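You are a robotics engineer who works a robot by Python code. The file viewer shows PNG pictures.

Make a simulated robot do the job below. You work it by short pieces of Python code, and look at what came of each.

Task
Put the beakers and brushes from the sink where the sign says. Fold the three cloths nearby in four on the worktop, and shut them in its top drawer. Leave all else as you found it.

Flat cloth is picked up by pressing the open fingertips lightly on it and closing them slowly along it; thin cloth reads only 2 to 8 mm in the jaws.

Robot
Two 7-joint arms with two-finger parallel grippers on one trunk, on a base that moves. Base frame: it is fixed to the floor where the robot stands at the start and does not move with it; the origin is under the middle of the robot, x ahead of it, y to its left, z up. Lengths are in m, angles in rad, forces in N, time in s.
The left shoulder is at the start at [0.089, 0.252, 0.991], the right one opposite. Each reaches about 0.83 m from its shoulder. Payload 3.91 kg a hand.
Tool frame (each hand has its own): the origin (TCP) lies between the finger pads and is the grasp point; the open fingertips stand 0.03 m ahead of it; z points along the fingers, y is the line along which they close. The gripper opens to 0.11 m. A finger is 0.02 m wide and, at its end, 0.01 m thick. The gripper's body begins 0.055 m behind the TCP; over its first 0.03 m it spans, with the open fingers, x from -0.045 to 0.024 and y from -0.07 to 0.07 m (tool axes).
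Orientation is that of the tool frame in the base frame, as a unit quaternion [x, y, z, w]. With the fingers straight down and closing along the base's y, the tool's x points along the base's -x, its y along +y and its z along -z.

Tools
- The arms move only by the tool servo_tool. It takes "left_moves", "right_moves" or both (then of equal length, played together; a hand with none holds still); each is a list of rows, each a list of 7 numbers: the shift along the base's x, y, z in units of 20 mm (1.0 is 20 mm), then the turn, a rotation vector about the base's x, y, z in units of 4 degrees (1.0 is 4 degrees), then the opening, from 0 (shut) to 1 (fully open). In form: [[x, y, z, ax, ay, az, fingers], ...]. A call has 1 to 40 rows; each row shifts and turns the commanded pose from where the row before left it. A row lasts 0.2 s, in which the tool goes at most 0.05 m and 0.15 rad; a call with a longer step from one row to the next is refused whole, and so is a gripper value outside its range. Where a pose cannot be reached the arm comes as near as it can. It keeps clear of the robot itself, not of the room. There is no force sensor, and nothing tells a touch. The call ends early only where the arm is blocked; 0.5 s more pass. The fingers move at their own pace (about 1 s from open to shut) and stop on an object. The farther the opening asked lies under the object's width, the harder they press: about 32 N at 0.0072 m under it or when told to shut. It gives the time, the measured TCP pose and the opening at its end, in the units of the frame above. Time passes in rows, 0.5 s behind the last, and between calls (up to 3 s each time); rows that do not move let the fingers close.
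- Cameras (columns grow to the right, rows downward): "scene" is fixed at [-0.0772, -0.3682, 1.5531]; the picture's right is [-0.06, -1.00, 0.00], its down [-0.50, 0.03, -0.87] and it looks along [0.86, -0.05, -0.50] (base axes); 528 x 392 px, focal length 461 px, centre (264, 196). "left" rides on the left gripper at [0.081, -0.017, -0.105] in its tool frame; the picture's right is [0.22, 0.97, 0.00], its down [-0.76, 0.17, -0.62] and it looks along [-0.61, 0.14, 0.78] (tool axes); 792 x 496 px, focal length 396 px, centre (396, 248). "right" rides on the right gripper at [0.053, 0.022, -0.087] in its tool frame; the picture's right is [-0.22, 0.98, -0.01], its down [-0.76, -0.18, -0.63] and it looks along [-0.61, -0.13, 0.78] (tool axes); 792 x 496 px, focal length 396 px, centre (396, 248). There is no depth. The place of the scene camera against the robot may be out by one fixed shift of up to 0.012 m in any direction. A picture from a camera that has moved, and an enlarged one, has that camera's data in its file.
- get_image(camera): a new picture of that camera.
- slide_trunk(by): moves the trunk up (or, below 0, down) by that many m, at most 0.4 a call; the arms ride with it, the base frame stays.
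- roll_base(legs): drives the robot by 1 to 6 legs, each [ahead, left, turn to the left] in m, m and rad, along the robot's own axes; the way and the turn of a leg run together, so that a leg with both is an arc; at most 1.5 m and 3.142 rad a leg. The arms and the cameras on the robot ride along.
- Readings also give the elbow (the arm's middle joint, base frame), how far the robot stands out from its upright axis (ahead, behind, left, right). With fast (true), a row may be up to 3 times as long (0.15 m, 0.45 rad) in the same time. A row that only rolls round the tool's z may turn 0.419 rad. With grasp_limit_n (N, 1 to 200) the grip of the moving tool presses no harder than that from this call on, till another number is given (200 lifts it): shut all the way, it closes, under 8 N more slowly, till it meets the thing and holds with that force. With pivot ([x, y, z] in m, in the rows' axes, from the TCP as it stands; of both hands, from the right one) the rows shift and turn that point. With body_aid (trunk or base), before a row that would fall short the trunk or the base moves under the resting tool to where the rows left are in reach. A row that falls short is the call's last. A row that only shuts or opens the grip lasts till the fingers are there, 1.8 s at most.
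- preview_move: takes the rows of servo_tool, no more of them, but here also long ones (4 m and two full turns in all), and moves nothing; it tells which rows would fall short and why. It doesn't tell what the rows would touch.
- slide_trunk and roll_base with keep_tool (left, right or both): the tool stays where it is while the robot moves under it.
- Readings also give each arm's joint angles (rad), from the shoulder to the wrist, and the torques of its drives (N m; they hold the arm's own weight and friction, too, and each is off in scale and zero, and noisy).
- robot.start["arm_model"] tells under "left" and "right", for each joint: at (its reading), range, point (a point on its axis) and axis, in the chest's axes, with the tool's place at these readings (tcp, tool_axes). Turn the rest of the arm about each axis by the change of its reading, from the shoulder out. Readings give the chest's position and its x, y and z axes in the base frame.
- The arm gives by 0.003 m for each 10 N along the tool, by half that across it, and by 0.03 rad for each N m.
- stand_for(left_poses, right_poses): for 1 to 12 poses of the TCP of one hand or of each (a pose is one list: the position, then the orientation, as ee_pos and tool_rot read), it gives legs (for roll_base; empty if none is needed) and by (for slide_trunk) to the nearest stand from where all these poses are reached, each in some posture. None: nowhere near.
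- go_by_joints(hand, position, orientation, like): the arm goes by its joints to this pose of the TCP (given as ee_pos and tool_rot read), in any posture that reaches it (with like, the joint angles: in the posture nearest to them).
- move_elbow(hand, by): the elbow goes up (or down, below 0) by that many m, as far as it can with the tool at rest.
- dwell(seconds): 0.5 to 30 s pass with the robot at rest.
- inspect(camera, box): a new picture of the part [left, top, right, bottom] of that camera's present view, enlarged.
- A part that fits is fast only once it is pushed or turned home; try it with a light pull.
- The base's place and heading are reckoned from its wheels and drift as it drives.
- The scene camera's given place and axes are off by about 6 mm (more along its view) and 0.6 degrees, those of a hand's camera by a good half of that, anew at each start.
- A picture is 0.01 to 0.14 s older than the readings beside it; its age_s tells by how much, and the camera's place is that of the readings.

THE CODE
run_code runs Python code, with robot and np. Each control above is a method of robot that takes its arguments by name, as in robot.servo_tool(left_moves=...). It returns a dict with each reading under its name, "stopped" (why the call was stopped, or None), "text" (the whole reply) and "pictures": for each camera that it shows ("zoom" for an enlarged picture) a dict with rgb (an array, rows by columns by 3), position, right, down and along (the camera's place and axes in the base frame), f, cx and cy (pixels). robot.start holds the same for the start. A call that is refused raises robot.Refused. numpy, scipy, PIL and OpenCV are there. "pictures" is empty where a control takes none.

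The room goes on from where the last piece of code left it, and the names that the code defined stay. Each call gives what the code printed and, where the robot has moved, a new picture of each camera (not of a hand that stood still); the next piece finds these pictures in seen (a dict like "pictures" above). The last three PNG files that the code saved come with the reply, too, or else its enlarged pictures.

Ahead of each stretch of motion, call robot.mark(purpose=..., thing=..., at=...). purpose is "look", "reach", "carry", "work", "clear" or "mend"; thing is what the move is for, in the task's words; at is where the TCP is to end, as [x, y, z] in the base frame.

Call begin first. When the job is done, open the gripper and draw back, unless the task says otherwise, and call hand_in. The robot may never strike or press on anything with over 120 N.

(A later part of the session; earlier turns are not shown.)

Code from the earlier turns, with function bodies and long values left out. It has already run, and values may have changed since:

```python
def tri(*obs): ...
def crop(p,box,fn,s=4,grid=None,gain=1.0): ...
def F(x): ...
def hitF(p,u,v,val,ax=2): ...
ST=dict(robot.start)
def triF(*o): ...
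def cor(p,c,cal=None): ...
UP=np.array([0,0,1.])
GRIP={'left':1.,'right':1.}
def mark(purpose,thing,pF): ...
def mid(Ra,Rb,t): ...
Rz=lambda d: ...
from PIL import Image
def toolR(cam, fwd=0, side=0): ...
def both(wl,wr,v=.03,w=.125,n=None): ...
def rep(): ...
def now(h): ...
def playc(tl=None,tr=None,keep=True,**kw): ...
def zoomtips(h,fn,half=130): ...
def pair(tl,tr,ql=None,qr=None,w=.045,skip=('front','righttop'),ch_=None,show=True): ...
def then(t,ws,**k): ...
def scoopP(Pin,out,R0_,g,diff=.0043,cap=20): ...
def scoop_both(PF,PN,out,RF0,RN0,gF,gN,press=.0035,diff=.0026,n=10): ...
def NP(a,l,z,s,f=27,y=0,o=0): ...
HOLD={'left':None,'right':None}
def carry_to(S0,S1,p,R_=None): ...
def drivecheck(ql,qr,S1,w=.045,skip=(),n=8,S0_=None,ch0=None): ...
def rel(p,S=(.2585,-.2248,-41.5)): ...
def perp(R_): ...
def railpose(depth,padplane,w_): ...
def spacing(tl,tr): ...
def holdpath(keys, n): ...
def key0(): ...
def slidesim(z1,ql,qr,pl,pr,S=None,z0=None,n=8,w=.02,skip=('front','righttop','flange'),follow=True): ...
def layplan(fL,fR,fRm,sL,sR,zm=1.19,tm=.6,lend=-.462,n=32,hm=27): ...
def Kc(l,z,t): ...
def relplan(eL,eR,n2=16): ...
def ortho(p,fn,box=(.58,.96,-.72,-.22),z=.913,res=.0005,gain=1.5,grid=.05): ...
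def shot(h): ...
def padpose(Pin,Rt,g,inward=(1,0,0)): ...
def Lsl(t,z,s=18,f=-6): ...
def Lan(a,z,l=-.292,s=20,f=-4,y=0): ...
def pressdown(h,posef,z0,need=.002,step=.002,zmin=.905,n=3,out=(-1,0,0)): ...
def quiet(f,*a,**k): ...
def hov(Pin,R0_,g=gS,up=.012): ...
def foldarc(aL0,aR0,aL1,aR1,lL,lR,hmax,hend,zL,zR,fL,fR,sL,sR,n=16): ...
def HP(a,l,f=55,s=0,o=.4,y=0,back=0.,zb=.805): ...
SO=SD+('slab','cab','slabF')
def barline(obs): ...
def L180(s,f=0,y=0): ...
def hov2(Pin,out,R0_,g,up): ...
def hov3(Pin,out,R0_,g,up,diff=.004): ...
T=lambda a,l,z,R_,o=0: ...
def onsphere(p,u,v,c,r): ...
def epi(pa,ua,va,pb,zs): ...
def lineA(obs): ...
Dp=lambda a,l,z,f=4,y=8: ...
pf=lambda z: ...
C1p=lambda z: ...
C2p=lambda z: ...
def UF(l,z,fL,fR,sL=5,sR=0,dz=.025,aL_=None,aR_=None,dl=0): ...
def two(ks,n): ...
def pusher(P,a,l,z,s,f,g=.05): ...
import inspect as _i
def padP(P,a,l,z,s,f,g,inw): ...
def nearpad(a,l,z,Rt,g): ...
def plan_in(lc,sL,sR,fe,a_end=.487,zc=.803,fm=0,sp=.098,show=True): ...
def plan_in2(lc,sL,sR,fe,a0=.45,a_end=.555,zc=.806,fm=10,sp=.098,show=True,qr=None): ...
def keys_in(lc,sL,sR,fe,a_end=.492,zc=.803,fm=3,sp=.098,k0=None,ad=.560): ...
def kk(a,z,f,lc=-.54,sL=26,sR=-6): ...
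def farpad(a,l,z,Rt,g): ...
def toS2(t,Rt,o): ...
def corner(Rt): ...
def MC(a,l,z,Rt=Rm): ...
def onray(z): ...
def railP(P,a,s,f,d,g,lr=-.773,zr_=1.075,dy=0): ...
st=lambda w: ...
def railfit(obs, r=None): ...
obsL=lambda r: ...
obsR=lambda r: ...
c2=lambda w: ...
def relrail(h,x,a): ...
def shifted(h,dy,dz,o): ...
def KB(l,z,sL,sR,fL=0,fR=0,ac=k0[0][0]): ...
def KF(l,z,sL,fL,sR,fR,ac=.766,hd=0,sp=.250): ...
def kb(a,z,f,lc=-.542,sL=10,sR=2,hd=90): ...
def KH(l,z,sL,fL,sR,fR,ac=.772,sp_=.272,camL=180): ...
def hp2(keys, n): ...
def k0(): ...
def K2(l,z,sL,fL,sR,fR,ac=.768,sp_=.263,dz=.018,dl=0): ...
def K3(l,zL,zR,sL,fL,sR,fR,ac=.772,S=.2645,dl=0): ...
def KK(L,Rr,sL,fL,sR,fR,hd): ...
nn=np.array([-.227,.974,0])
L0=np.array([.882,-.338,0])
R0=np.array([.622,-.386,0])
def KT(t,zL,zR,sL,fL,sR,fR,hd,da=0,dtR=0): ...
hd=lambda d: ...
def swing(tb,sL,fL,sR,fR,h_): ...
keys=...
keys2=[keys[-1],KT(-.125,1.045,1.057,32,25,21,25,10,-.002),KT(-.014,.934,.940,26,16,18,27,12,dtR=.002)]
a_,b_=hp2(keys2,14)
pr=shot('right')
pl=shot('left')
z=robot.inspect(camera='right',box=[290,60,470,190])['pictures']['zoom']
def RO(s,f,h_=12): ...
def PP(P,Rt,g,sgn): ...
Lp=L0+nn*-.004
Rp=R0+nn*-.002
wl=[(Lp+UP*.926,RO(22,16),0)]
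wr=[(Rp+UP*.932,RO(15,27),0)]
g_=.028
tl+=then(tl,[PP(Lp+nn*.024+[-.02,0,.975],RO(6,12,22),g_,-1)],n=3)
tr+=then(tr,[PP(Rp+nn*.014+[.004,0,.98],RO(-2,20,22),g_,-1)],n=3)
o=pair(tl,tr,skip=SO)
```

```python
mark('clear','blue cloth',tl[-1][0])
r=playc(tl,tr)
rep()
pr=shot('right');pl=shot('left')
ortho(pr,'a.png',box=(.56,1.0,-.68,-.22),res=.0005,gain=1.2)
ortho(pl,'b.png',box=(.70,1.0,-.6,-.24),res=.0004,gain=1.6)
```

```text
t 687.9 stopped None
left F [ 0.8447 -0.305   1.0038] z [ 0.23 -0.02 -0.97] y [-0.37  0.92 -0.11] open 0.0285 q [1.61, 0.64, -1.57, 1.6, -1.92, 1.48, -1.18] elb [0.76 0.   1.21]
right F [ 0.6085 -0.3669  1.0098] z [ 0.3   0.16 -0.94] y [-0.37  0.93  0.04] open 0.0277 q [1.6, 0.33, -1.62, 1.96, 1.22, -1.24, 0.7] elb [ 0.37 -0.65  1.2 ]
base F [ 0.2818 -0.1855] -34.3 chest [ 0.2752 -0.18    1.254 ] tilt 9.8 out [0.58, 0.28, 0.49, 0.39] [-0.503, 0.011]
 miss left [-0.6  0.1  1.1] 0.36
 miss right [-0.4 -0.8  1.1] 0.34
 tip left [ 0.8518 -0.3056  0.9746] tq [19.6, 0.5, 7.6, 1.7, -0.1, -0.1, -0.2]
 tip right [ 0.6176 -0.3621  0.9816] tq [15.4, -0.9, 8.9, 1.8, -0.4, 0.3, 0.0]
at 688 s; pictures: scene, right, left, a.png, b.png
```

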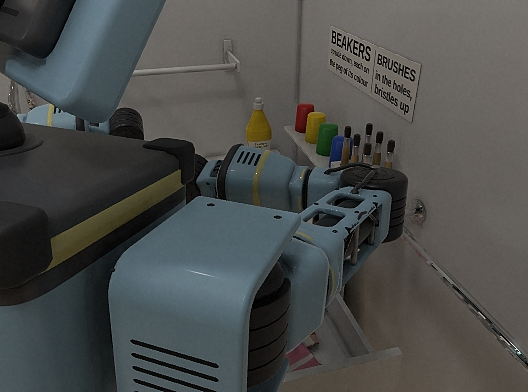

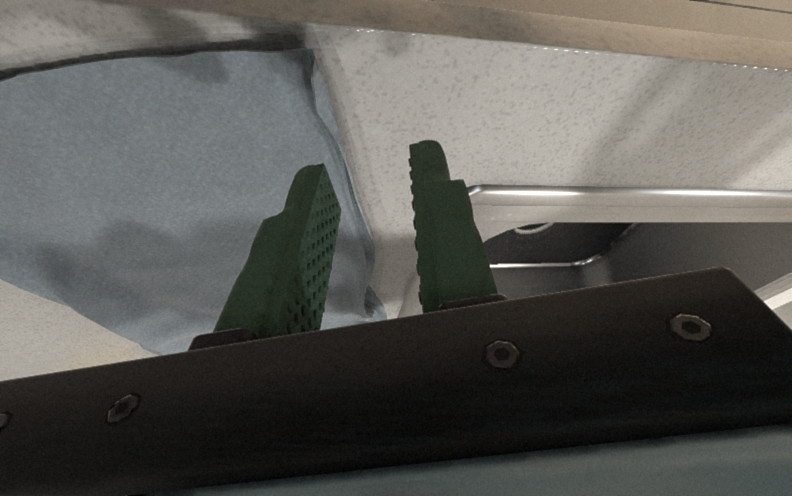

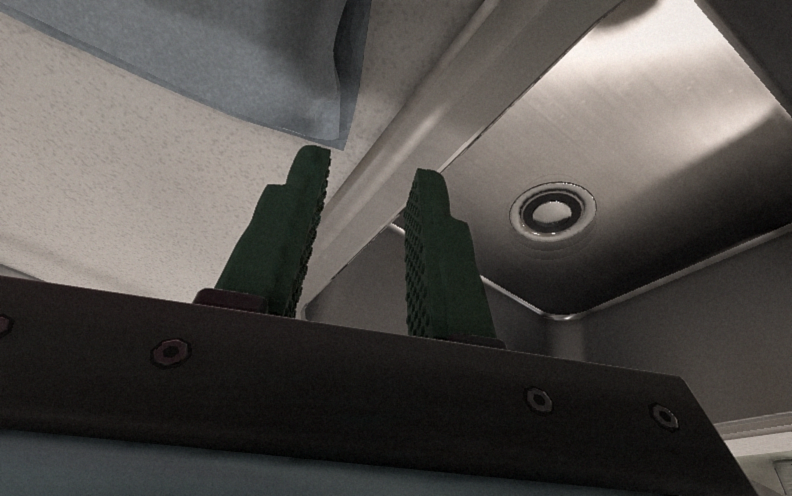

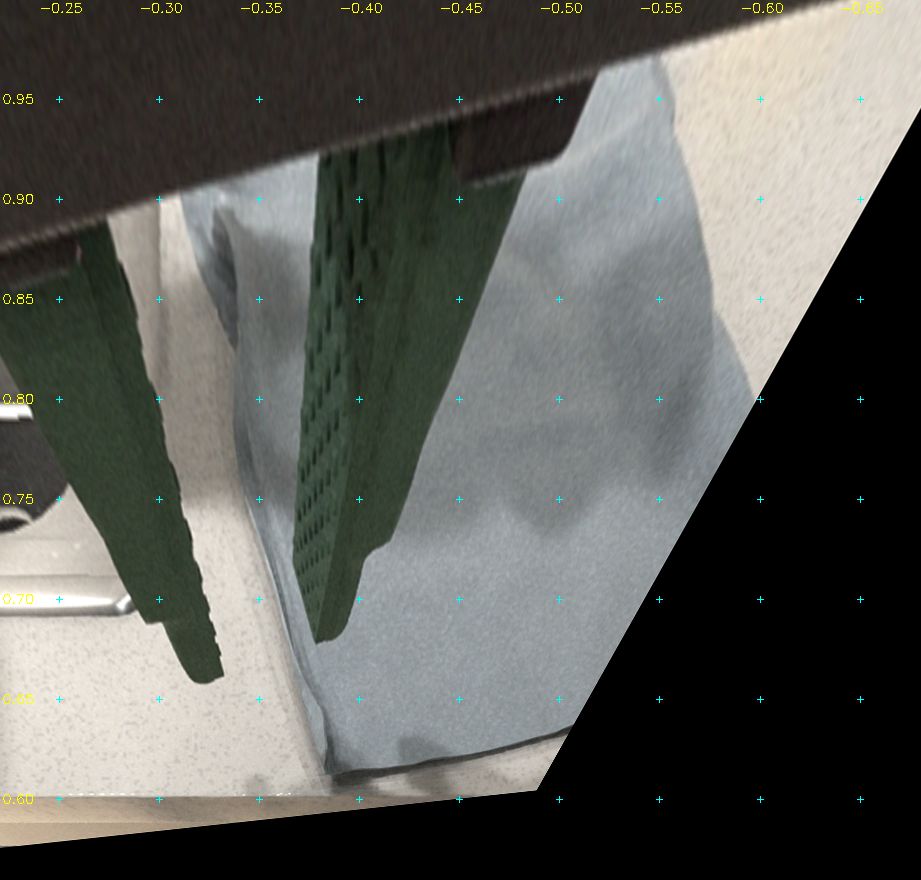

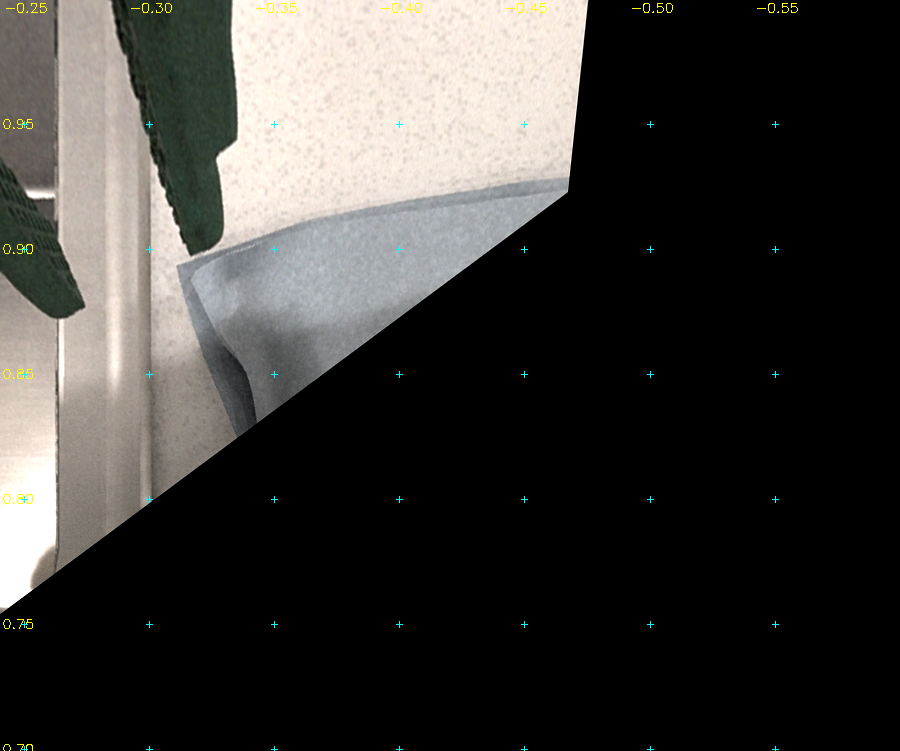

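```python
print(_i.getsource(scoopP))
HD=14.;ee=hd(HD);nn=hd(HD+90)
C0=np.array([.611,-.385,0])
RL2=Rz(HD)@toolR(-90,0,17);RR2=Rz(HD)@toolR(-90,0,-8)
PL=C0-nn*.030+ee*.033+UP*.913;PR=C0-nn*.222+ee*.033+UP*.9196
print(PL,PR)
wl=[(np.array([.76,-.325,1.01]),mid(now('left')[1],RL2),.043/.11),hov3(PL,-ee,RL2,.043,.04)]
wr=[(np.array([.64,-.50,1.005]),mid(now('right')[1],RR2),.043/.11),hov3(PR,-ee,RR2,.043,.04)]
tl,tr=both(wl,wr);o=pair(tl,tr,skip=SO)
```

```text
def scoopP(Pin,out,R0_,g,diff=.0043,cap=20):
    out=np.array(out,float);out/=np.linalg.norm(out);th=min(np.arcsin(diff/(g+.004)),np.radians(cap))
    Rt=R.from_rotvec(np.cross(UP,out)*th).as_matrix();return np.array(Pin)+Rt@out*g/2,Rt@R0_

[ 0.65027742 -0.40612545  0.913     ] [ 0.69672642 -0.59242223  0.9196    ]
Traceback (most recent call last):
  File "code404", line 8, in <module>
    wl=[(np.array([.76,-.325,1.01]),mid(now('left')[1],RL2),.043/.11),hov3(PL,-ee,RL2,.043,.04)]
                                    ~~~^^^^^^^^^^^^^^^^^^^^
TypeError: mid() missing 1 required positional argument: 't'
at 688 s; pictures: none, as the robot has not moved
```

```python
wl=[(np.array([.76,-.335,1.0]),mid(now('left')[1],RL2,.5),.043/.11),hov3(PL,-ee,RL2,.043,.04)]
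wr=[(np.array([.65,-.50,1.0]),mid(now('right')[1],RR2,.5),.043/.11),hov3(PR,-ee,RR2,.043,.04)]
tl,tr=both(wl,wr);o=pair(tl,tr,skip=SO)
for sl_,sr_ in[(17,-8),(20,-5),(24,-8),(22,0)]:
    a_=Rz(HD)@toolR(-90,0,sl_);b_=Rz(HD)@toolR(-90,0,sr_)
    wl=[(np.array([.76,-.335,1.0]),mid(now('left')[1],a_,.5),.043/.11),hov3(PL,-ee,a_,.043,.04),hov3(PL,-ee,a_,.043,0)]
    wr=[(np.array([.65,-.50,1.0]),mid(now('right')[1],b_,.5),.043/.11),hov3(PR,-ee,b_,.043,.04),hov3(PR,-ee,b_,.043,0)]
    print(sl_,sr_);t1,t2=both(wl,wr);o=pair(t1,t2,skip=SO)
```

```text
left 14 [1.39, 0.37, -1.46, 1.93, -2.16, 1.51, 0.78] 0.088 ('tap1', 'fore', 0) b 0.166 mg 0.47 err 0.000 q4 1.60-1.93
right 14 [1.62, 0.37, -1.59, 1.14, 1.64, -1.39, -1.66] 0.026 ('shelf', 'hand', 13) b 0.165 mg 0.57 err 0.000 q4 1.14-1.94
 apart 0.087 at row 3
17 -8
left 15 [1.33, 0.36, -1.52, 1.89, -2.23, 1.45, 0.78] 0.057 ('dL', 'hand', 14) b 0.166 mg 0.47 err 0.000 q4 1.60-1.94
right 15 [1.56, 0.35, -1.61, 1.1, 1.62, -1.33, -1.69] 0.025 ('block', 'fore', 14) b 0.165 mg 0.58 err 0.000 q4 1.10-1.94
 apart 0.086 at row 3
20 -5
left 15 [1.31, 0.39, -1.51, 1.92, -2.29, 1.42, 0.79] 0.056 ('dL', 'hand', 14) b 0.160 mg 0.49 err 0.000 q4 1.61-1.98
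right 15 [1.57, 0.36, -1.64, 1.15, 1.57, -1.31, -1.64] 0.032 ('block', 'fore', 14) b 0.165 mg 0.58 err 0.000 q4 1.15-1.94
 apart 0.087 at row 3
24 -8
left 15 [1.28, 0.42, -1.51, 1.97, -2.37, 1.38, 0.8] 0.056 ('dL', 'hand', 14) b 0.152 mg 0.49 err 0.000 q4 1.61-2.02
right 15 [1.56, 0.35, -1.61, 1.1, 1.62, -1.33, -1.69] 0.025 ('block', 'fore', 14) b 0.165 mg 0.58 err 0.000 q4 1.10-1.94
 apart 0.090 at row 2
22 0
left 15 [1.3, 0.41, -1.51, 1.95, -2.33, 1.4, 0.8] 0.056 ('dL', 'hand', 14) b 0.156 mg 0.50 err 0.000 q4 1.61-2.00
right 15 [1.6, 0.37, -1.69, 1.22, 1.5, -1.28, -1.54] 0.042 ('shelf', 'hand', 13) b 0.165 mg 0.58 err 0.000 q4 1.22-1.94
 apart 0.087 at row 5
at 688 s; pictures: none, as the robot has not moved
```

```python
RL2=Rz(HD)@toolR(-90,0,18);RR2=Rz(HD)@toolR(-90,0,1)
wl=[(np.array([.76,-.335,1.0]),mid(now('left')[1],RL2,.5),.043/.11),hov3(PL,-ee,RL2,.043,.035)]
wr=[(np.array([.65,-.50,1.0]),mid(now('right')[1],RR2,.5),.043/.11),hov3(PR,-ee,RR2,.043,.035)]
tl,tr=both(wl,wr);o=pair(tl,tr,skip=SO)
mark('reach','blue cloth',tl[-1][0])
r=playc(tl,tr)
pr=shot('right');pl=shot('left')
ortho(pr,'a.png',box=(.58,.82,-.68,-.40),res=.0003,gain=1.5,grid=.02)
ortho(pl,'b.png',box=(.56,.78,-.52,-.28),res=.0003,gain=1.6,grid=.02)
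```

```text
left 14 [1.37, 0.37, -1.47, 1.94, -2.19, 1.5, 0.79] 0.088 ('tap1', 'fore', 0) b 0.165 mg 0.48 err 0.000 q4 1.60-1.94
right 14 [1.66, 0.38, -1.68, 1.27, 1.51, -1.33, -1.51] 0.044 ('shelf', 'hand', 13) b 0.165 mg 0.58 err 0.000 q4 1.27-1.94
 apart 0.081 at row 5
t 691.1 stopped None
left F [ 0.6239 -0.4031  0.9753] z [ 0.16 -0.28 -0.95] y [-0.97 -0.24 -0.09] open 0.0434 q [1.37, 0.37, -1.47, 1.94, -2.19, 1.5, 0.79] elb [ 0.73 -0.07  1.14]
right F [ 0.6728 -0.5986  0.9834] z [ 0.09  0.01 -1.  ] y [-0.97 -0.24 -0.09] open 0.0426 q [1.66, 0.39, -1.68, 1.28, 1.52, -1.33, -1.51] elb [ 0.36 -0.66  1.22]
base F [ 0.2818 -0.1854] -34.3 chest [ 0.2754 -0.1801  1.2537] tilt 9.8 out [0.62, 0.28, 0.4, 0.43] [-0.503, 0.011]
 miss left [-1.  -0.2  0.7] 0.35
 miss right [-0.5 -0.9  0.7] 0.2
at 691 s; pictures: scene, right, left, a.png, b.png
```

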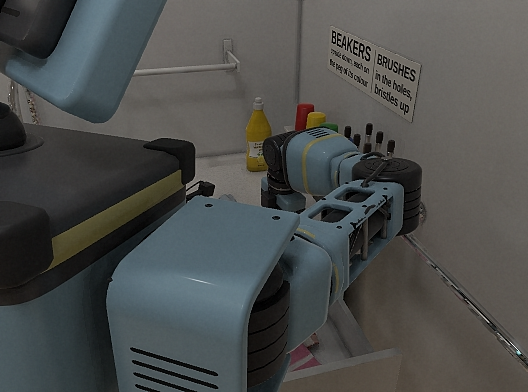

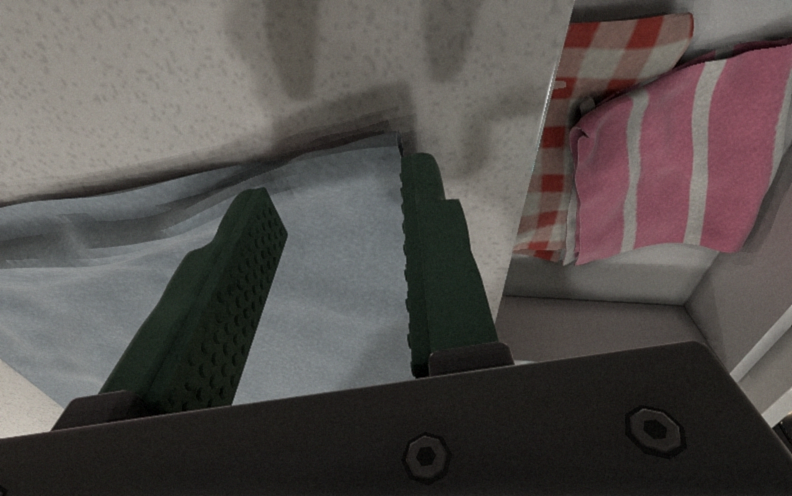

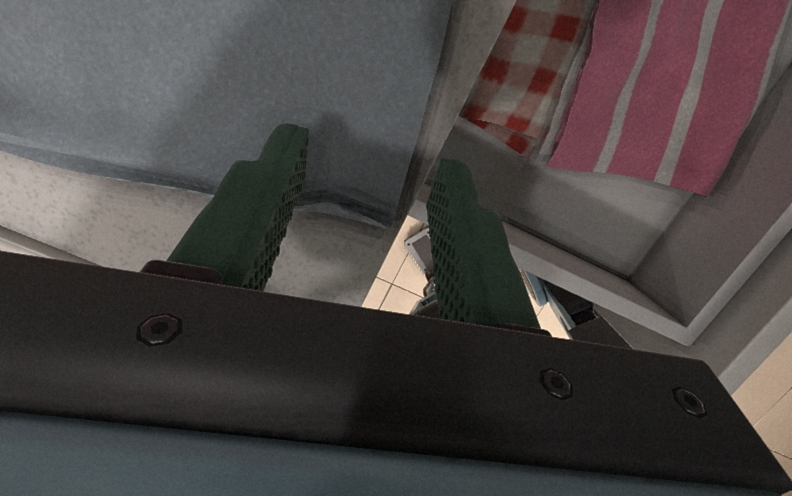

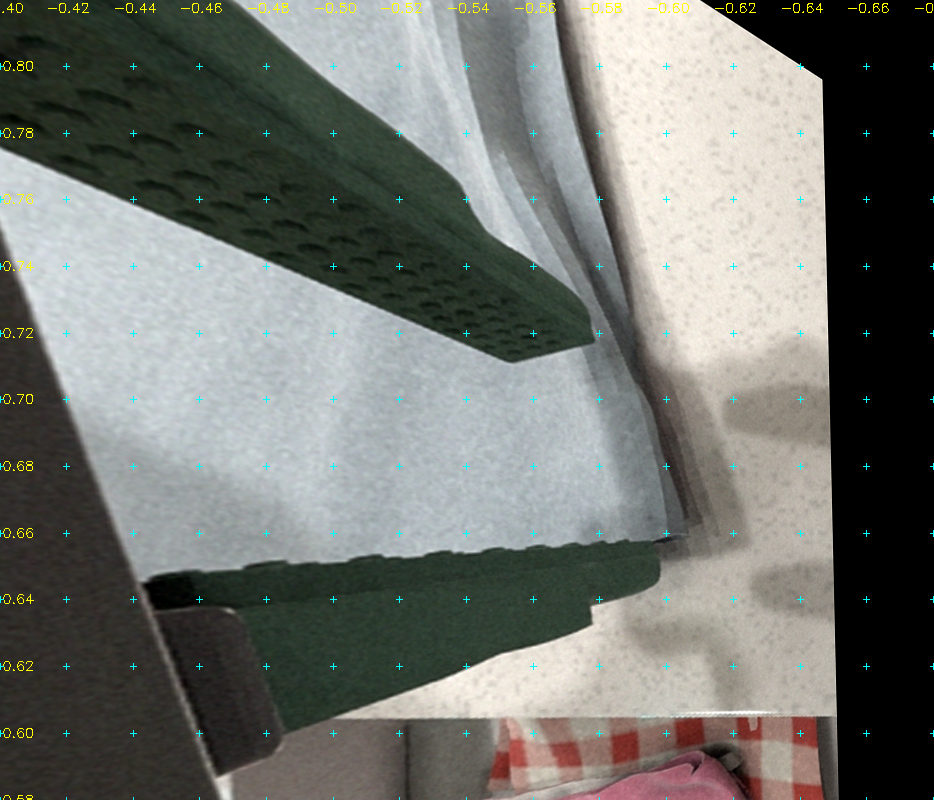

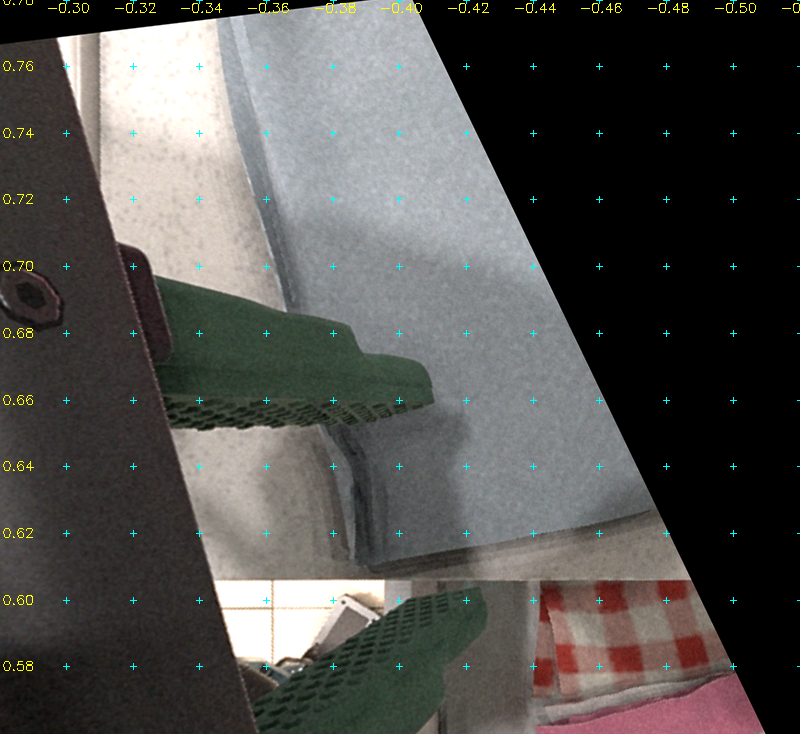

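```python
z=robot.inspect(camera='right',box=[0,80,440,330])['pictures']['zoom']
Image.fromarray(np.clip(z['rgb'].astype(float)*1.6,0,255).astype(np.uint8)).save('a.png')
z=robot.inspect(camera='left',box=[230,80,500,270])['pictures']['zoom']
Image.fromarray(np.clip(z['rgb'].astype(float)*2,0,255).astype(np.uint8)).save('b.png')
ortho(pr,'c.png',box=(.58,1.02,-.68,-.30),res=.0005,gain=1.5)
```

```text
at 691 s; pictures: a.png, b.png, c.png
```

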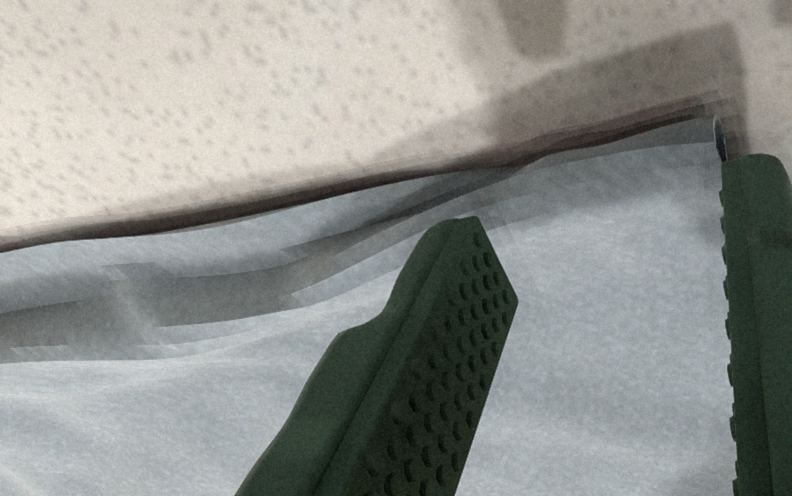

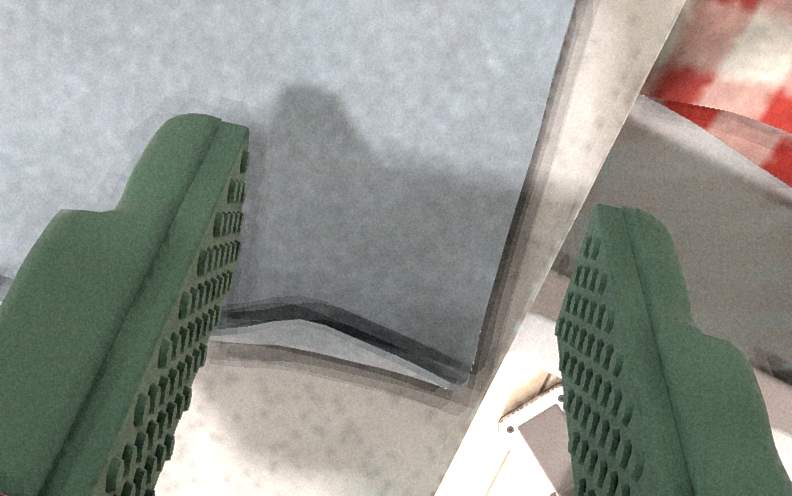

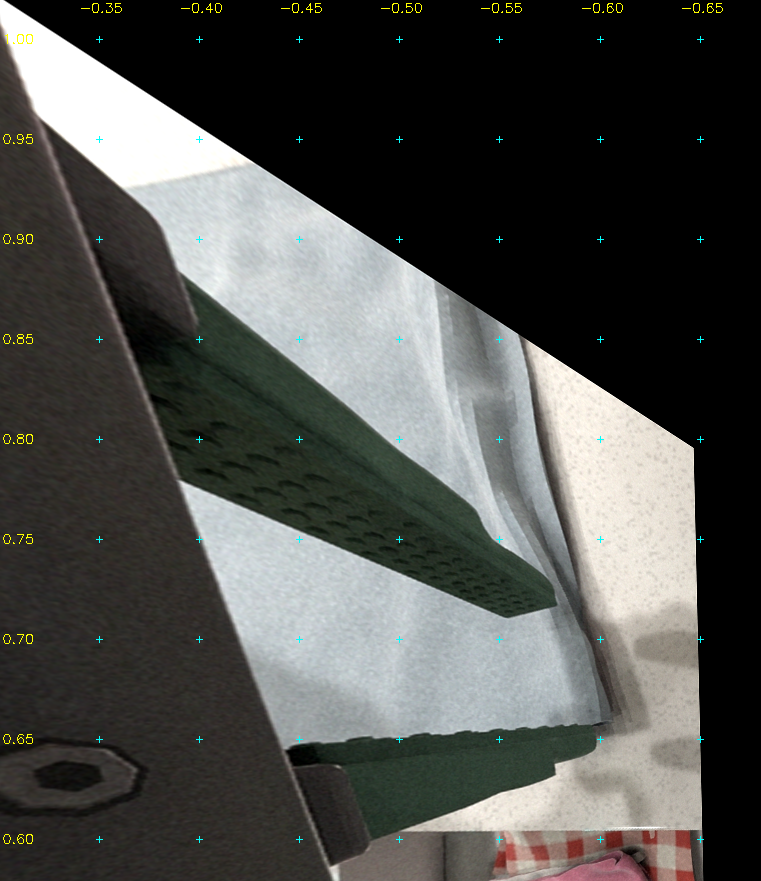

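```python
PL=np.array([.6505,-.4065,.913]);PR=np.array([.684,-.571,.9186])
tl,tr=both([hov3(PL,-ee,RL2,.041,.008,.0026)],[hov3(PR,-ee,RR2,.043,.008,.0026)],n=3)
GRIP['left']=.041/.11;GRIP['right']=.043/.11
a_,b_=scoop_both(PL,PR,-ee,RL2,RR2,.041,.043,press=.0027)
tl+=[a_[0]]+a_;tr+=[b_[0]]+b_
o=pair(tl,tr,skip=SO)
mark('reach','blue cloth',tl[-1][0])
r=playc(tl,tr);rep()
```

```text
left 16 [1.35, 0.35, -1.56, 1.9, -2.34, 1.51, 0.79] 0.052 ('dL', 'hand', 12) b 0.165 mg 0.50 err 0.000 q4 1.89-1.93
right 16 [1.58, 0.43, -1.69, 1.39, 1.4, -1.15, -1.41] 0.051 ('shelf', 'hand', 0) b 0.178 mg 0.68 err 0.000 q4 1.29-1.39
 apart 0.067 at row 13
t 699.2 stopped None
left F [ 0.6349 -0.401   0.9409] z [ 0.27 -0.25 -0.93] y [-0.95 -0.24 -0.21] open 0.0074 q [1.35, 0.35, -1.55, 1.9, -2.33, 1.51, 0.79] elb [ 0.73 -0.08  1.13]
right F [ 0.6713 -0.5741  0.9479] z [ 0.21  0.03 -0.98] y [-0.95 -0.24 -0.21] open 0.0072 q [1.58, 0.43, -1.67, 1.39, 1.4, -1.18, -1.42] elb [ 0.34 -0.67  1.2 ]
base F [ 0.2818 -0.1855] -34.3 chest [ 0.2737 -0.1798  1.2538] tilt 9.8 out [0.59, 0.28, 0.39, 0.44] [-0.503, 0.011]
 miss left [-3.6 -1.1  3.1] 0.26
 miss right [-2.4 -1.1  3.1] 0.41
 tip left [ 0.643  -0.4086  0.913 ] tq [16.2, 1.8, 5.3, 0.8, -0.6, 0.6, -0.3]
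 tip right [ 0.6776 -0.5731  0.9186] tq [17.4, -1.1, 7.9, 1.1, -0.4, 1.0, 0.0]
at 699 s; pictures: scene, right, left
```

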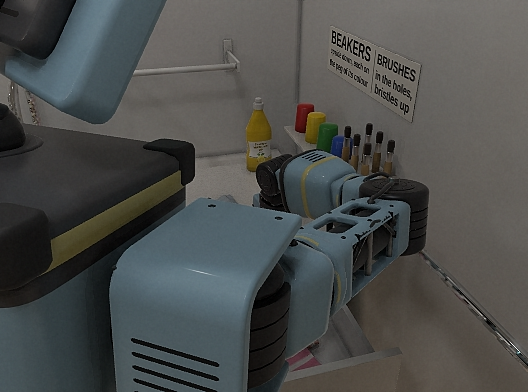

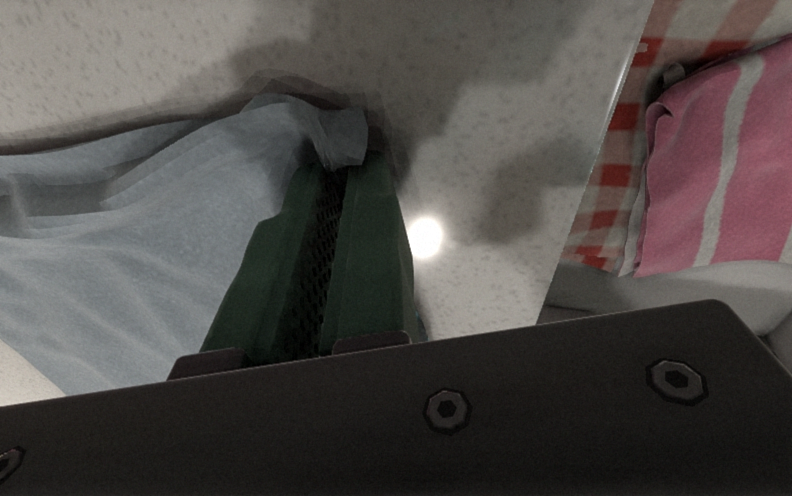

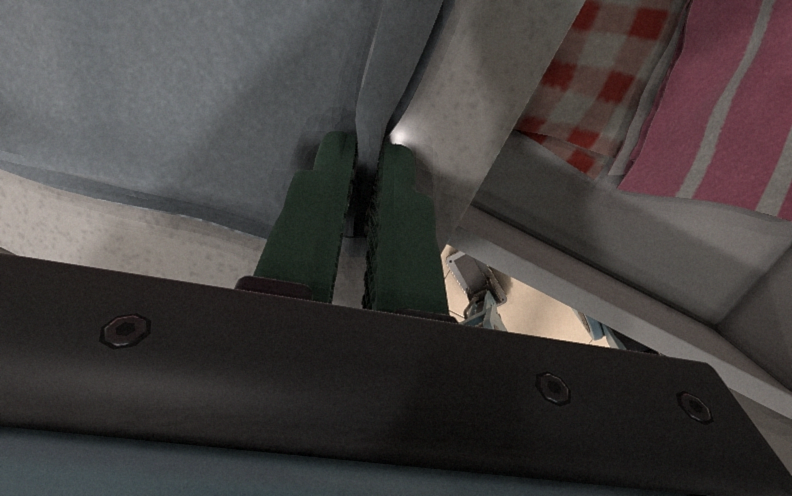

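```python
_=zoomtips('left','a.png',110);_=zoomtips('right','b.png',110)
print(ST['left_opening'],ST['right_opening'])
```

```text
0.0074 0.0072
at 699 s; pictures: a.png, b.png
```

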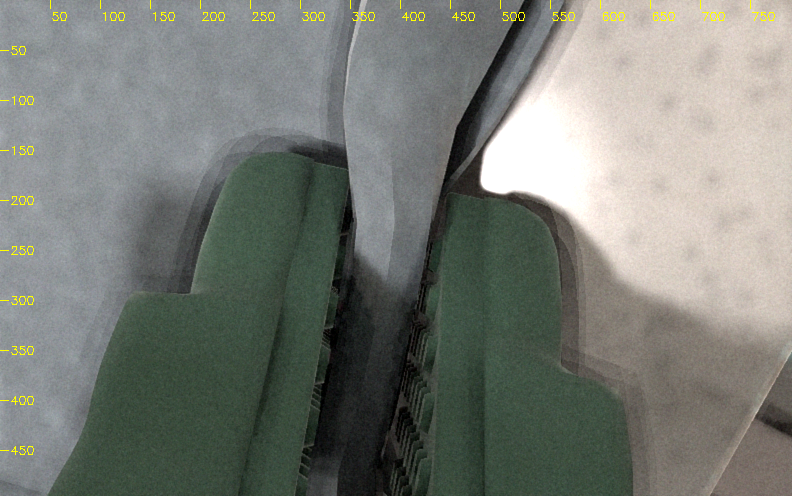

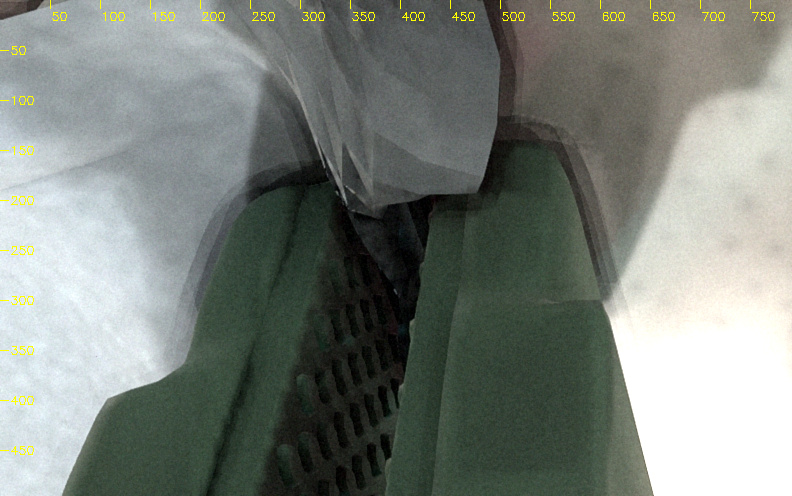

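```python
def KS(aL,lL,aR,lR,z,fL,fR,h_=0,sL=17,sR=0,dz=.005):
    return (np.array([aL,lL,z]),Rz(h_)@toolR(-90,fL,sL),np.array([aR,lR,z+dz]),Rz(h_)@toolR(-90,fR,sR))
keys=[k0(),KS(.640,-.402,.668,-.568,.945,8,8,11),KS(.628,-.366,.630,-.535,.975,0,2,1)]
tl,tr=hp2(keys,9);print(spacing(tl,tr));o=pair(tl,tr,skip=SO)
assert o['left']['err']<.002 and o['right']['err']<.002 and min(o['left']['d'],o['right']['d'])>.03
mark('work','blue cloth',tl[-1][0])
r=playc(tl,tr);rep()
pr=shot('right');pl=shot('left')
ortho(pr,'a.png',box=(.58,1.0,-.64,-.26),res=.0005,gain=1.5)
ortho(pl,'b.png',box=(.58,1.0,-.64,-.26),res=.0005,gain=1.6)
```

```text
(np.float64(0.1682), np.float64(0.1691))
left 9 [1.4, 0.55, -1.4, 2.07, -1.98, 1.44, 0.52] 0.064 ('dL', 'hand', 0) b 0.155 mg 0.45 err 0.000 q4 1.91-2.07
right 9 [1.7, 0.43, -1.66, 1.57, 1.51, -1.44, -1.04] 0.058 ('block', 'fore', 0) b 0.184 mg 0.57 err 0.000 q4 1.39-1.57
 apart 0.067 at row 5
t 701.6 stopped None
left F [ 0.6271 -0.3582  1.0048] z [ 0.01 -0.29 -0.96] y [-1.   -0.02 -0.01] open 0.0072 q [1.41, 0.55, -1.41, 2.08, -1.98, 1.44, 0.53] elb [ 0.75 -0.02  1.16]
right F [ 0.6293 -0.5372  1.0106] z [ 0.03  0.01 -1.  ] y [-1.   -0.02 -0.03] open 0.0072 q [1.7, 0.43, -1.66, 1.57, 1.52, -1.44, -1.04] elb [ 0.35 -0.67  1.23]
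base F [ 0.2818 -0.1855] -34.3 chest [ 0.2754 -0.1808  1.2537] tilt 9.9 out [0.55, 0.28, 0.46, 0.44] [-0.503, 0.011]
 miss left [-0.8 -1.   1.1] 0.35
 miss right [ 0.3 -2.2  0.6] 0.35
 tip left [ 0.6274 -0.367   0.9761] tq [17.0, -0.2, 6.4, 2.2, -0.1, -0.4, -0.4]
 tip right [ 0.6302 -0.5371  0.9806] tq [17.6, 0.3, 8.6, 1.4, -0.2, 0.1, 0.0]
at 702 s; pictures: scene, right, left, a.png, b.png
```

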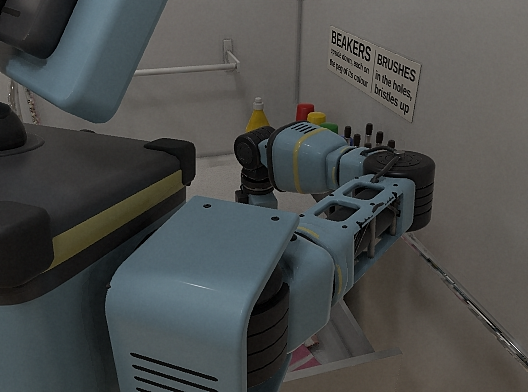

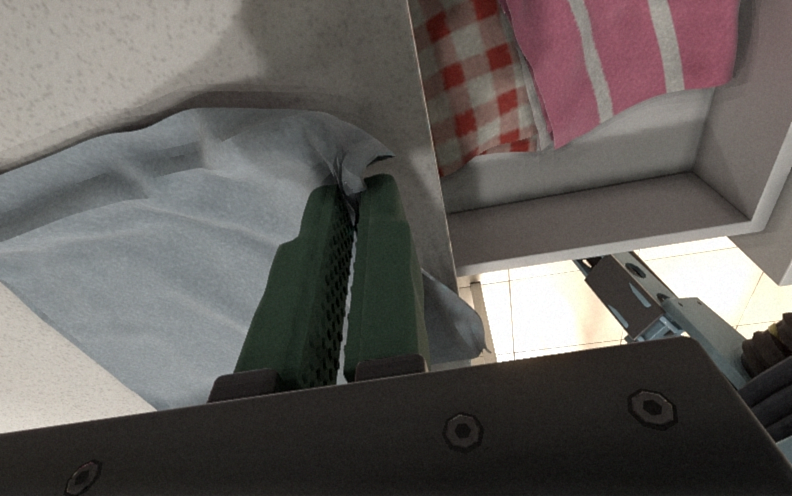

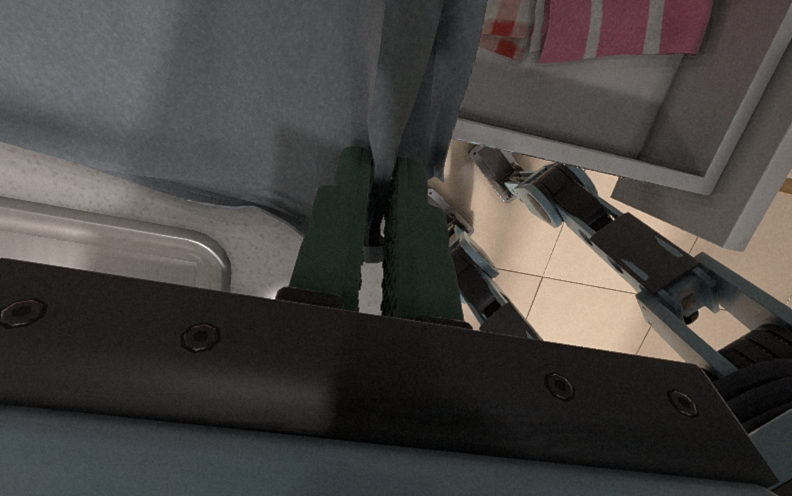

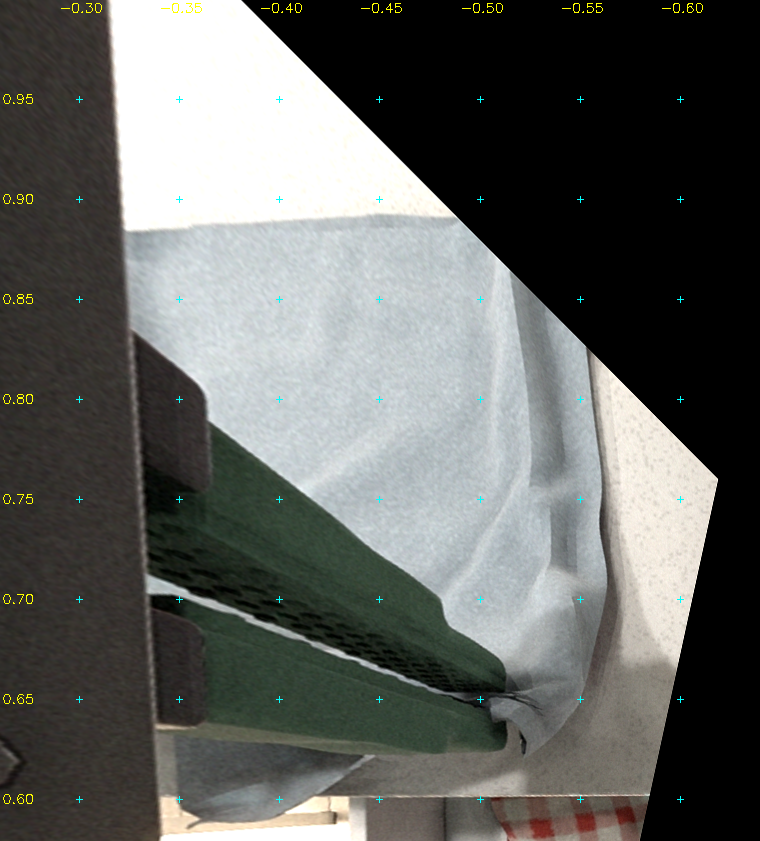

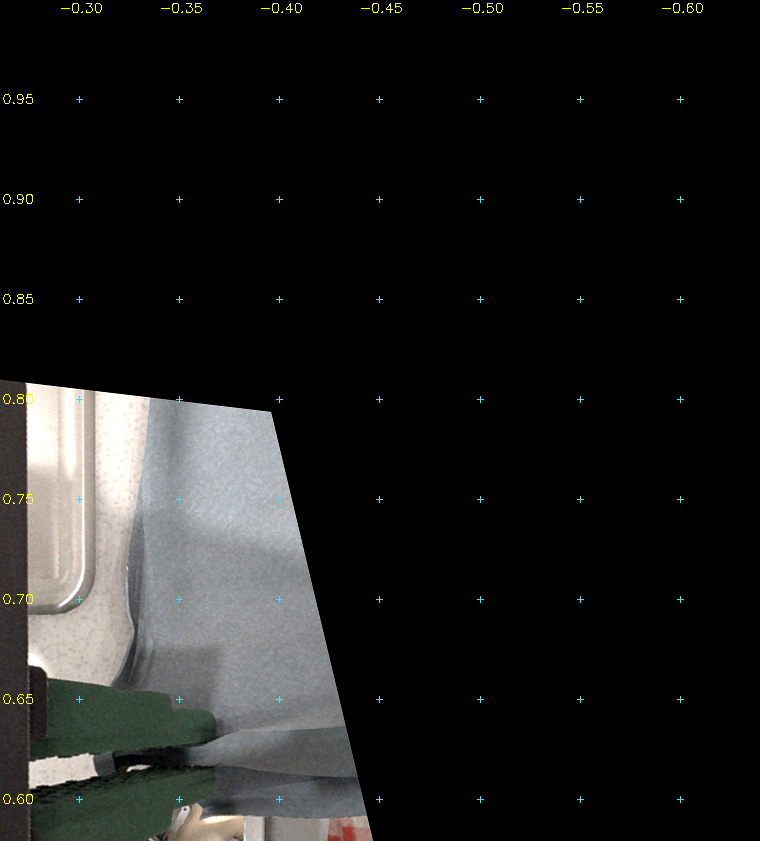

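```python
z=robot.inspect(camera='left',box=[260,0,560,280])['pictures']['zoom']
Image.fromarray(np.clip(z['rgb'].astype(float)*2.4,0,255).astype(np.uint8)).save('a.png')
z=robot.inspect(camera='right',box=[300,110,560,390])['pictures']['zoom']
Image.fromarray(np.clip(z['rgb'].astype(float)*2,0,255).astype(np.uint8)).save('b.png')
print(F(np.array(pl['position'])),F(np.array(pr['position'])))
```

```text
[ 0.6376 -0.3952  1.1162] [ 0.5981 -0.6059  1.0933]
at 702 s; pictures: a.png, b.png
```

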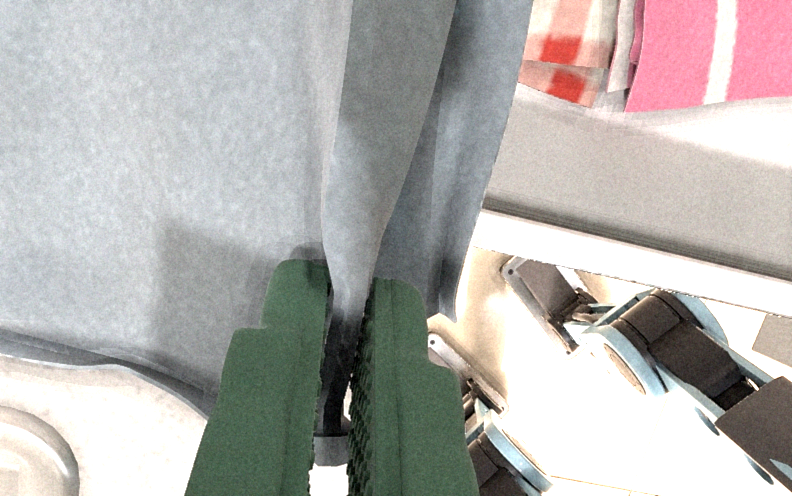

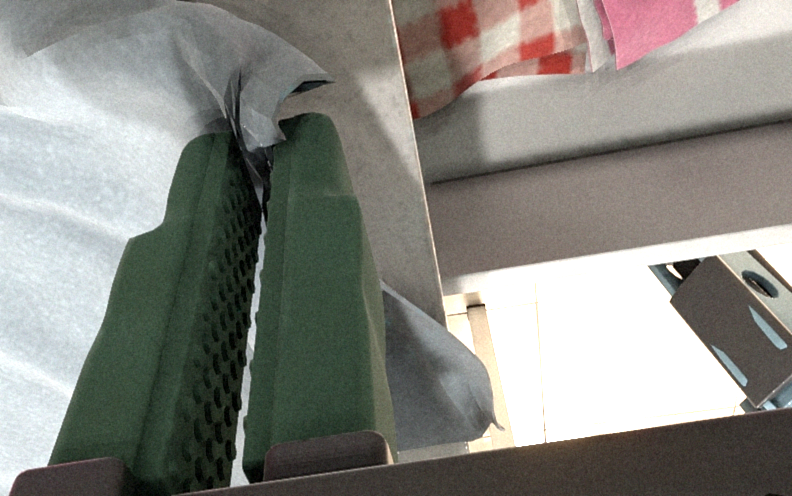

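```python
zl=cor(robot.inspect(camera='left',box=[380,20,520,200])['pictures']['zoom'],'left')
zr=cor(robot.inspect(camera='right',box=[400,250,520,380])['pictures']['zoom'],'right')
crop(zl,(0,0,792,496),'a.png',1,50,2.4);crop(zr,(0,0,792,496),'b.png',1,50,2.0)
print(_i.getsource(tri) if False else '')
print(triF((pl,443.4,180.7),(pr,490.5,351.7)))
print(triF((pl,443.4,180.7),(pr,485,340)))
for uv in[(447,170),(455,130),(468,85),(480,30)]:print(uv,hitF(pl,*uv,.912))
for uv in[(455,118),(500,128),(600,150)]:print('drawer',uv,hitF(pl,*uv,.86))
for uv in[(409,0),(430,130),(455,275)]:print('slab',hitF(pr,*uv,.91))
```

```text
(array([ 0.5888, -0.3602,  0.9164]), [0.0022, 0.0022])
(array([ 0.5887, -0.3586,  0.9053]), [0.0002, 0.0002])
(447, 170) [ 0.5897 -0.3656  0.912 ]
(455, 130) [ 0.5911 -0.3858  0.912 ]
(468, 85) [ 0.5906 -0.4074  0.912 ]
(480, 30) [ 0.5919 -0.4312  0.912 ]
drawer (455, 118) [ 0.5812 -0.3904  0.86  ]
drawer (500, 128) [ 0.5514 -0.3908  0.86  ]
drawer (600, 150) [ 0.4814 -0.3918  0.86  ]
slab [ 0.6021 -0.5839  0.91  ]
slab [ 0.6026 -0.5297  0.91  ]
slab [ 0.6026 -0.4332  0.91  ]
at 702 s; pictures: a.png, b.png
```

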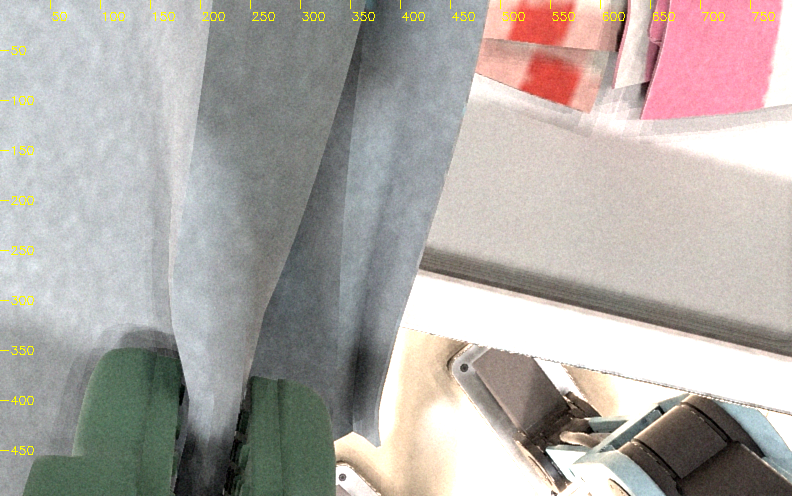

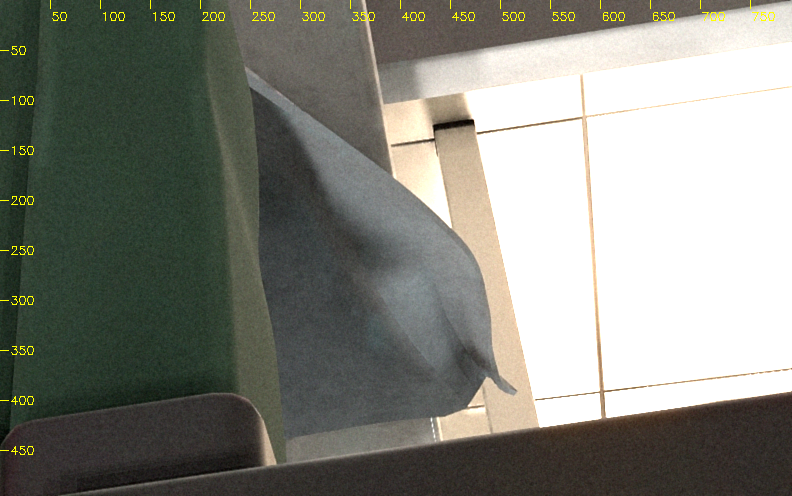

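```python
keys=[k0(),(np.array([.619,-.378,.9225]),toolR(-90,6,10),np.array([.620,-.546,.934]),toolR(-90,4,0))]
tl,tr=hp2(keys,6);print(spacing(tl,tr));o=pair(tl,tr,skip=SO)
assert o['left']['err']<.002 and o['right']['err']<.002 and min(o['left']['d'],o['right']['d'])>.03 and o['dd']>.03
mark('mend','blue cloth',tl[-1][0])
r=playc(tl,tr);rep()
pr=shot('right');pl=shot('left')
zl=zoomtips('left','a.png',130)
ortho(pl,'b.png',box=(.55,.72,-.48,-.30),res=.0002,gain=2,grid=.02)
```

```text
(np.float64(0.1684), np.float64(0.169))
left 6 [1.39, 0.4, -1.53, 1.96, -2.1, 1.51, 0.56] 0.069 ('dL', 'hand', 5) b 0.155 mg 0.46 err 0.000 q4 1.96-2.06
right 6 [1.63, 0.48, -1.7, 1.61, 1.42, -1.33, -1.01] 0.077 ('wallR', 'elbow', 5) b 0.186 mg 0.59 err 0.000 q4 1.58-1.61
 apart 0.045 at row 5
t 703.4 stopped None
left F [ 0.6154 -0.3737  0.9527] z [ 0.11 -0.17 -0.98] y [-0.99  0.   -0.11] open 0.0072 q [1.38, 0.4, -1.53, 1.95, -2.1, 1.51, 0.56] elb [ 0.74 -0.07  1.14]
right F [ 0.6174 -0.5474  0.964 ] z [ 0.07  0.   -1.  ] y [-1.    0.   -0.07] open 0.0072 q [1.64, 0.48, -1.72, 1.61, 1.44, -1.32, -1.02] elb [ 0.33 -0.68  1.21]
base F [ 0.2818 -0.1855] -34.3 chest [ 0.275  -0.1801  1.2541] tilt 9.8 out [0.54, 0.28, 0.41, 0.45] [-0.503, 0.011]
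 miss left [-0.5 -0.9  0.8] 0.26
 miss right [-0.5 -1.4  0.1] 0.14
 tip left [ 0.6186 -0.3789  0.9233] tq [16.9, -0.4, 7.1, 2.9, -0.2, -0.2, -0.3]
 tip right [ 0.6195 -0.5474  0.9341] tq [18.0, 0.3, 8.9, 1.6, -0.2, -0.0, 0.0]
at 703 s; pictures: scene, right, left, a.png, b.png
```

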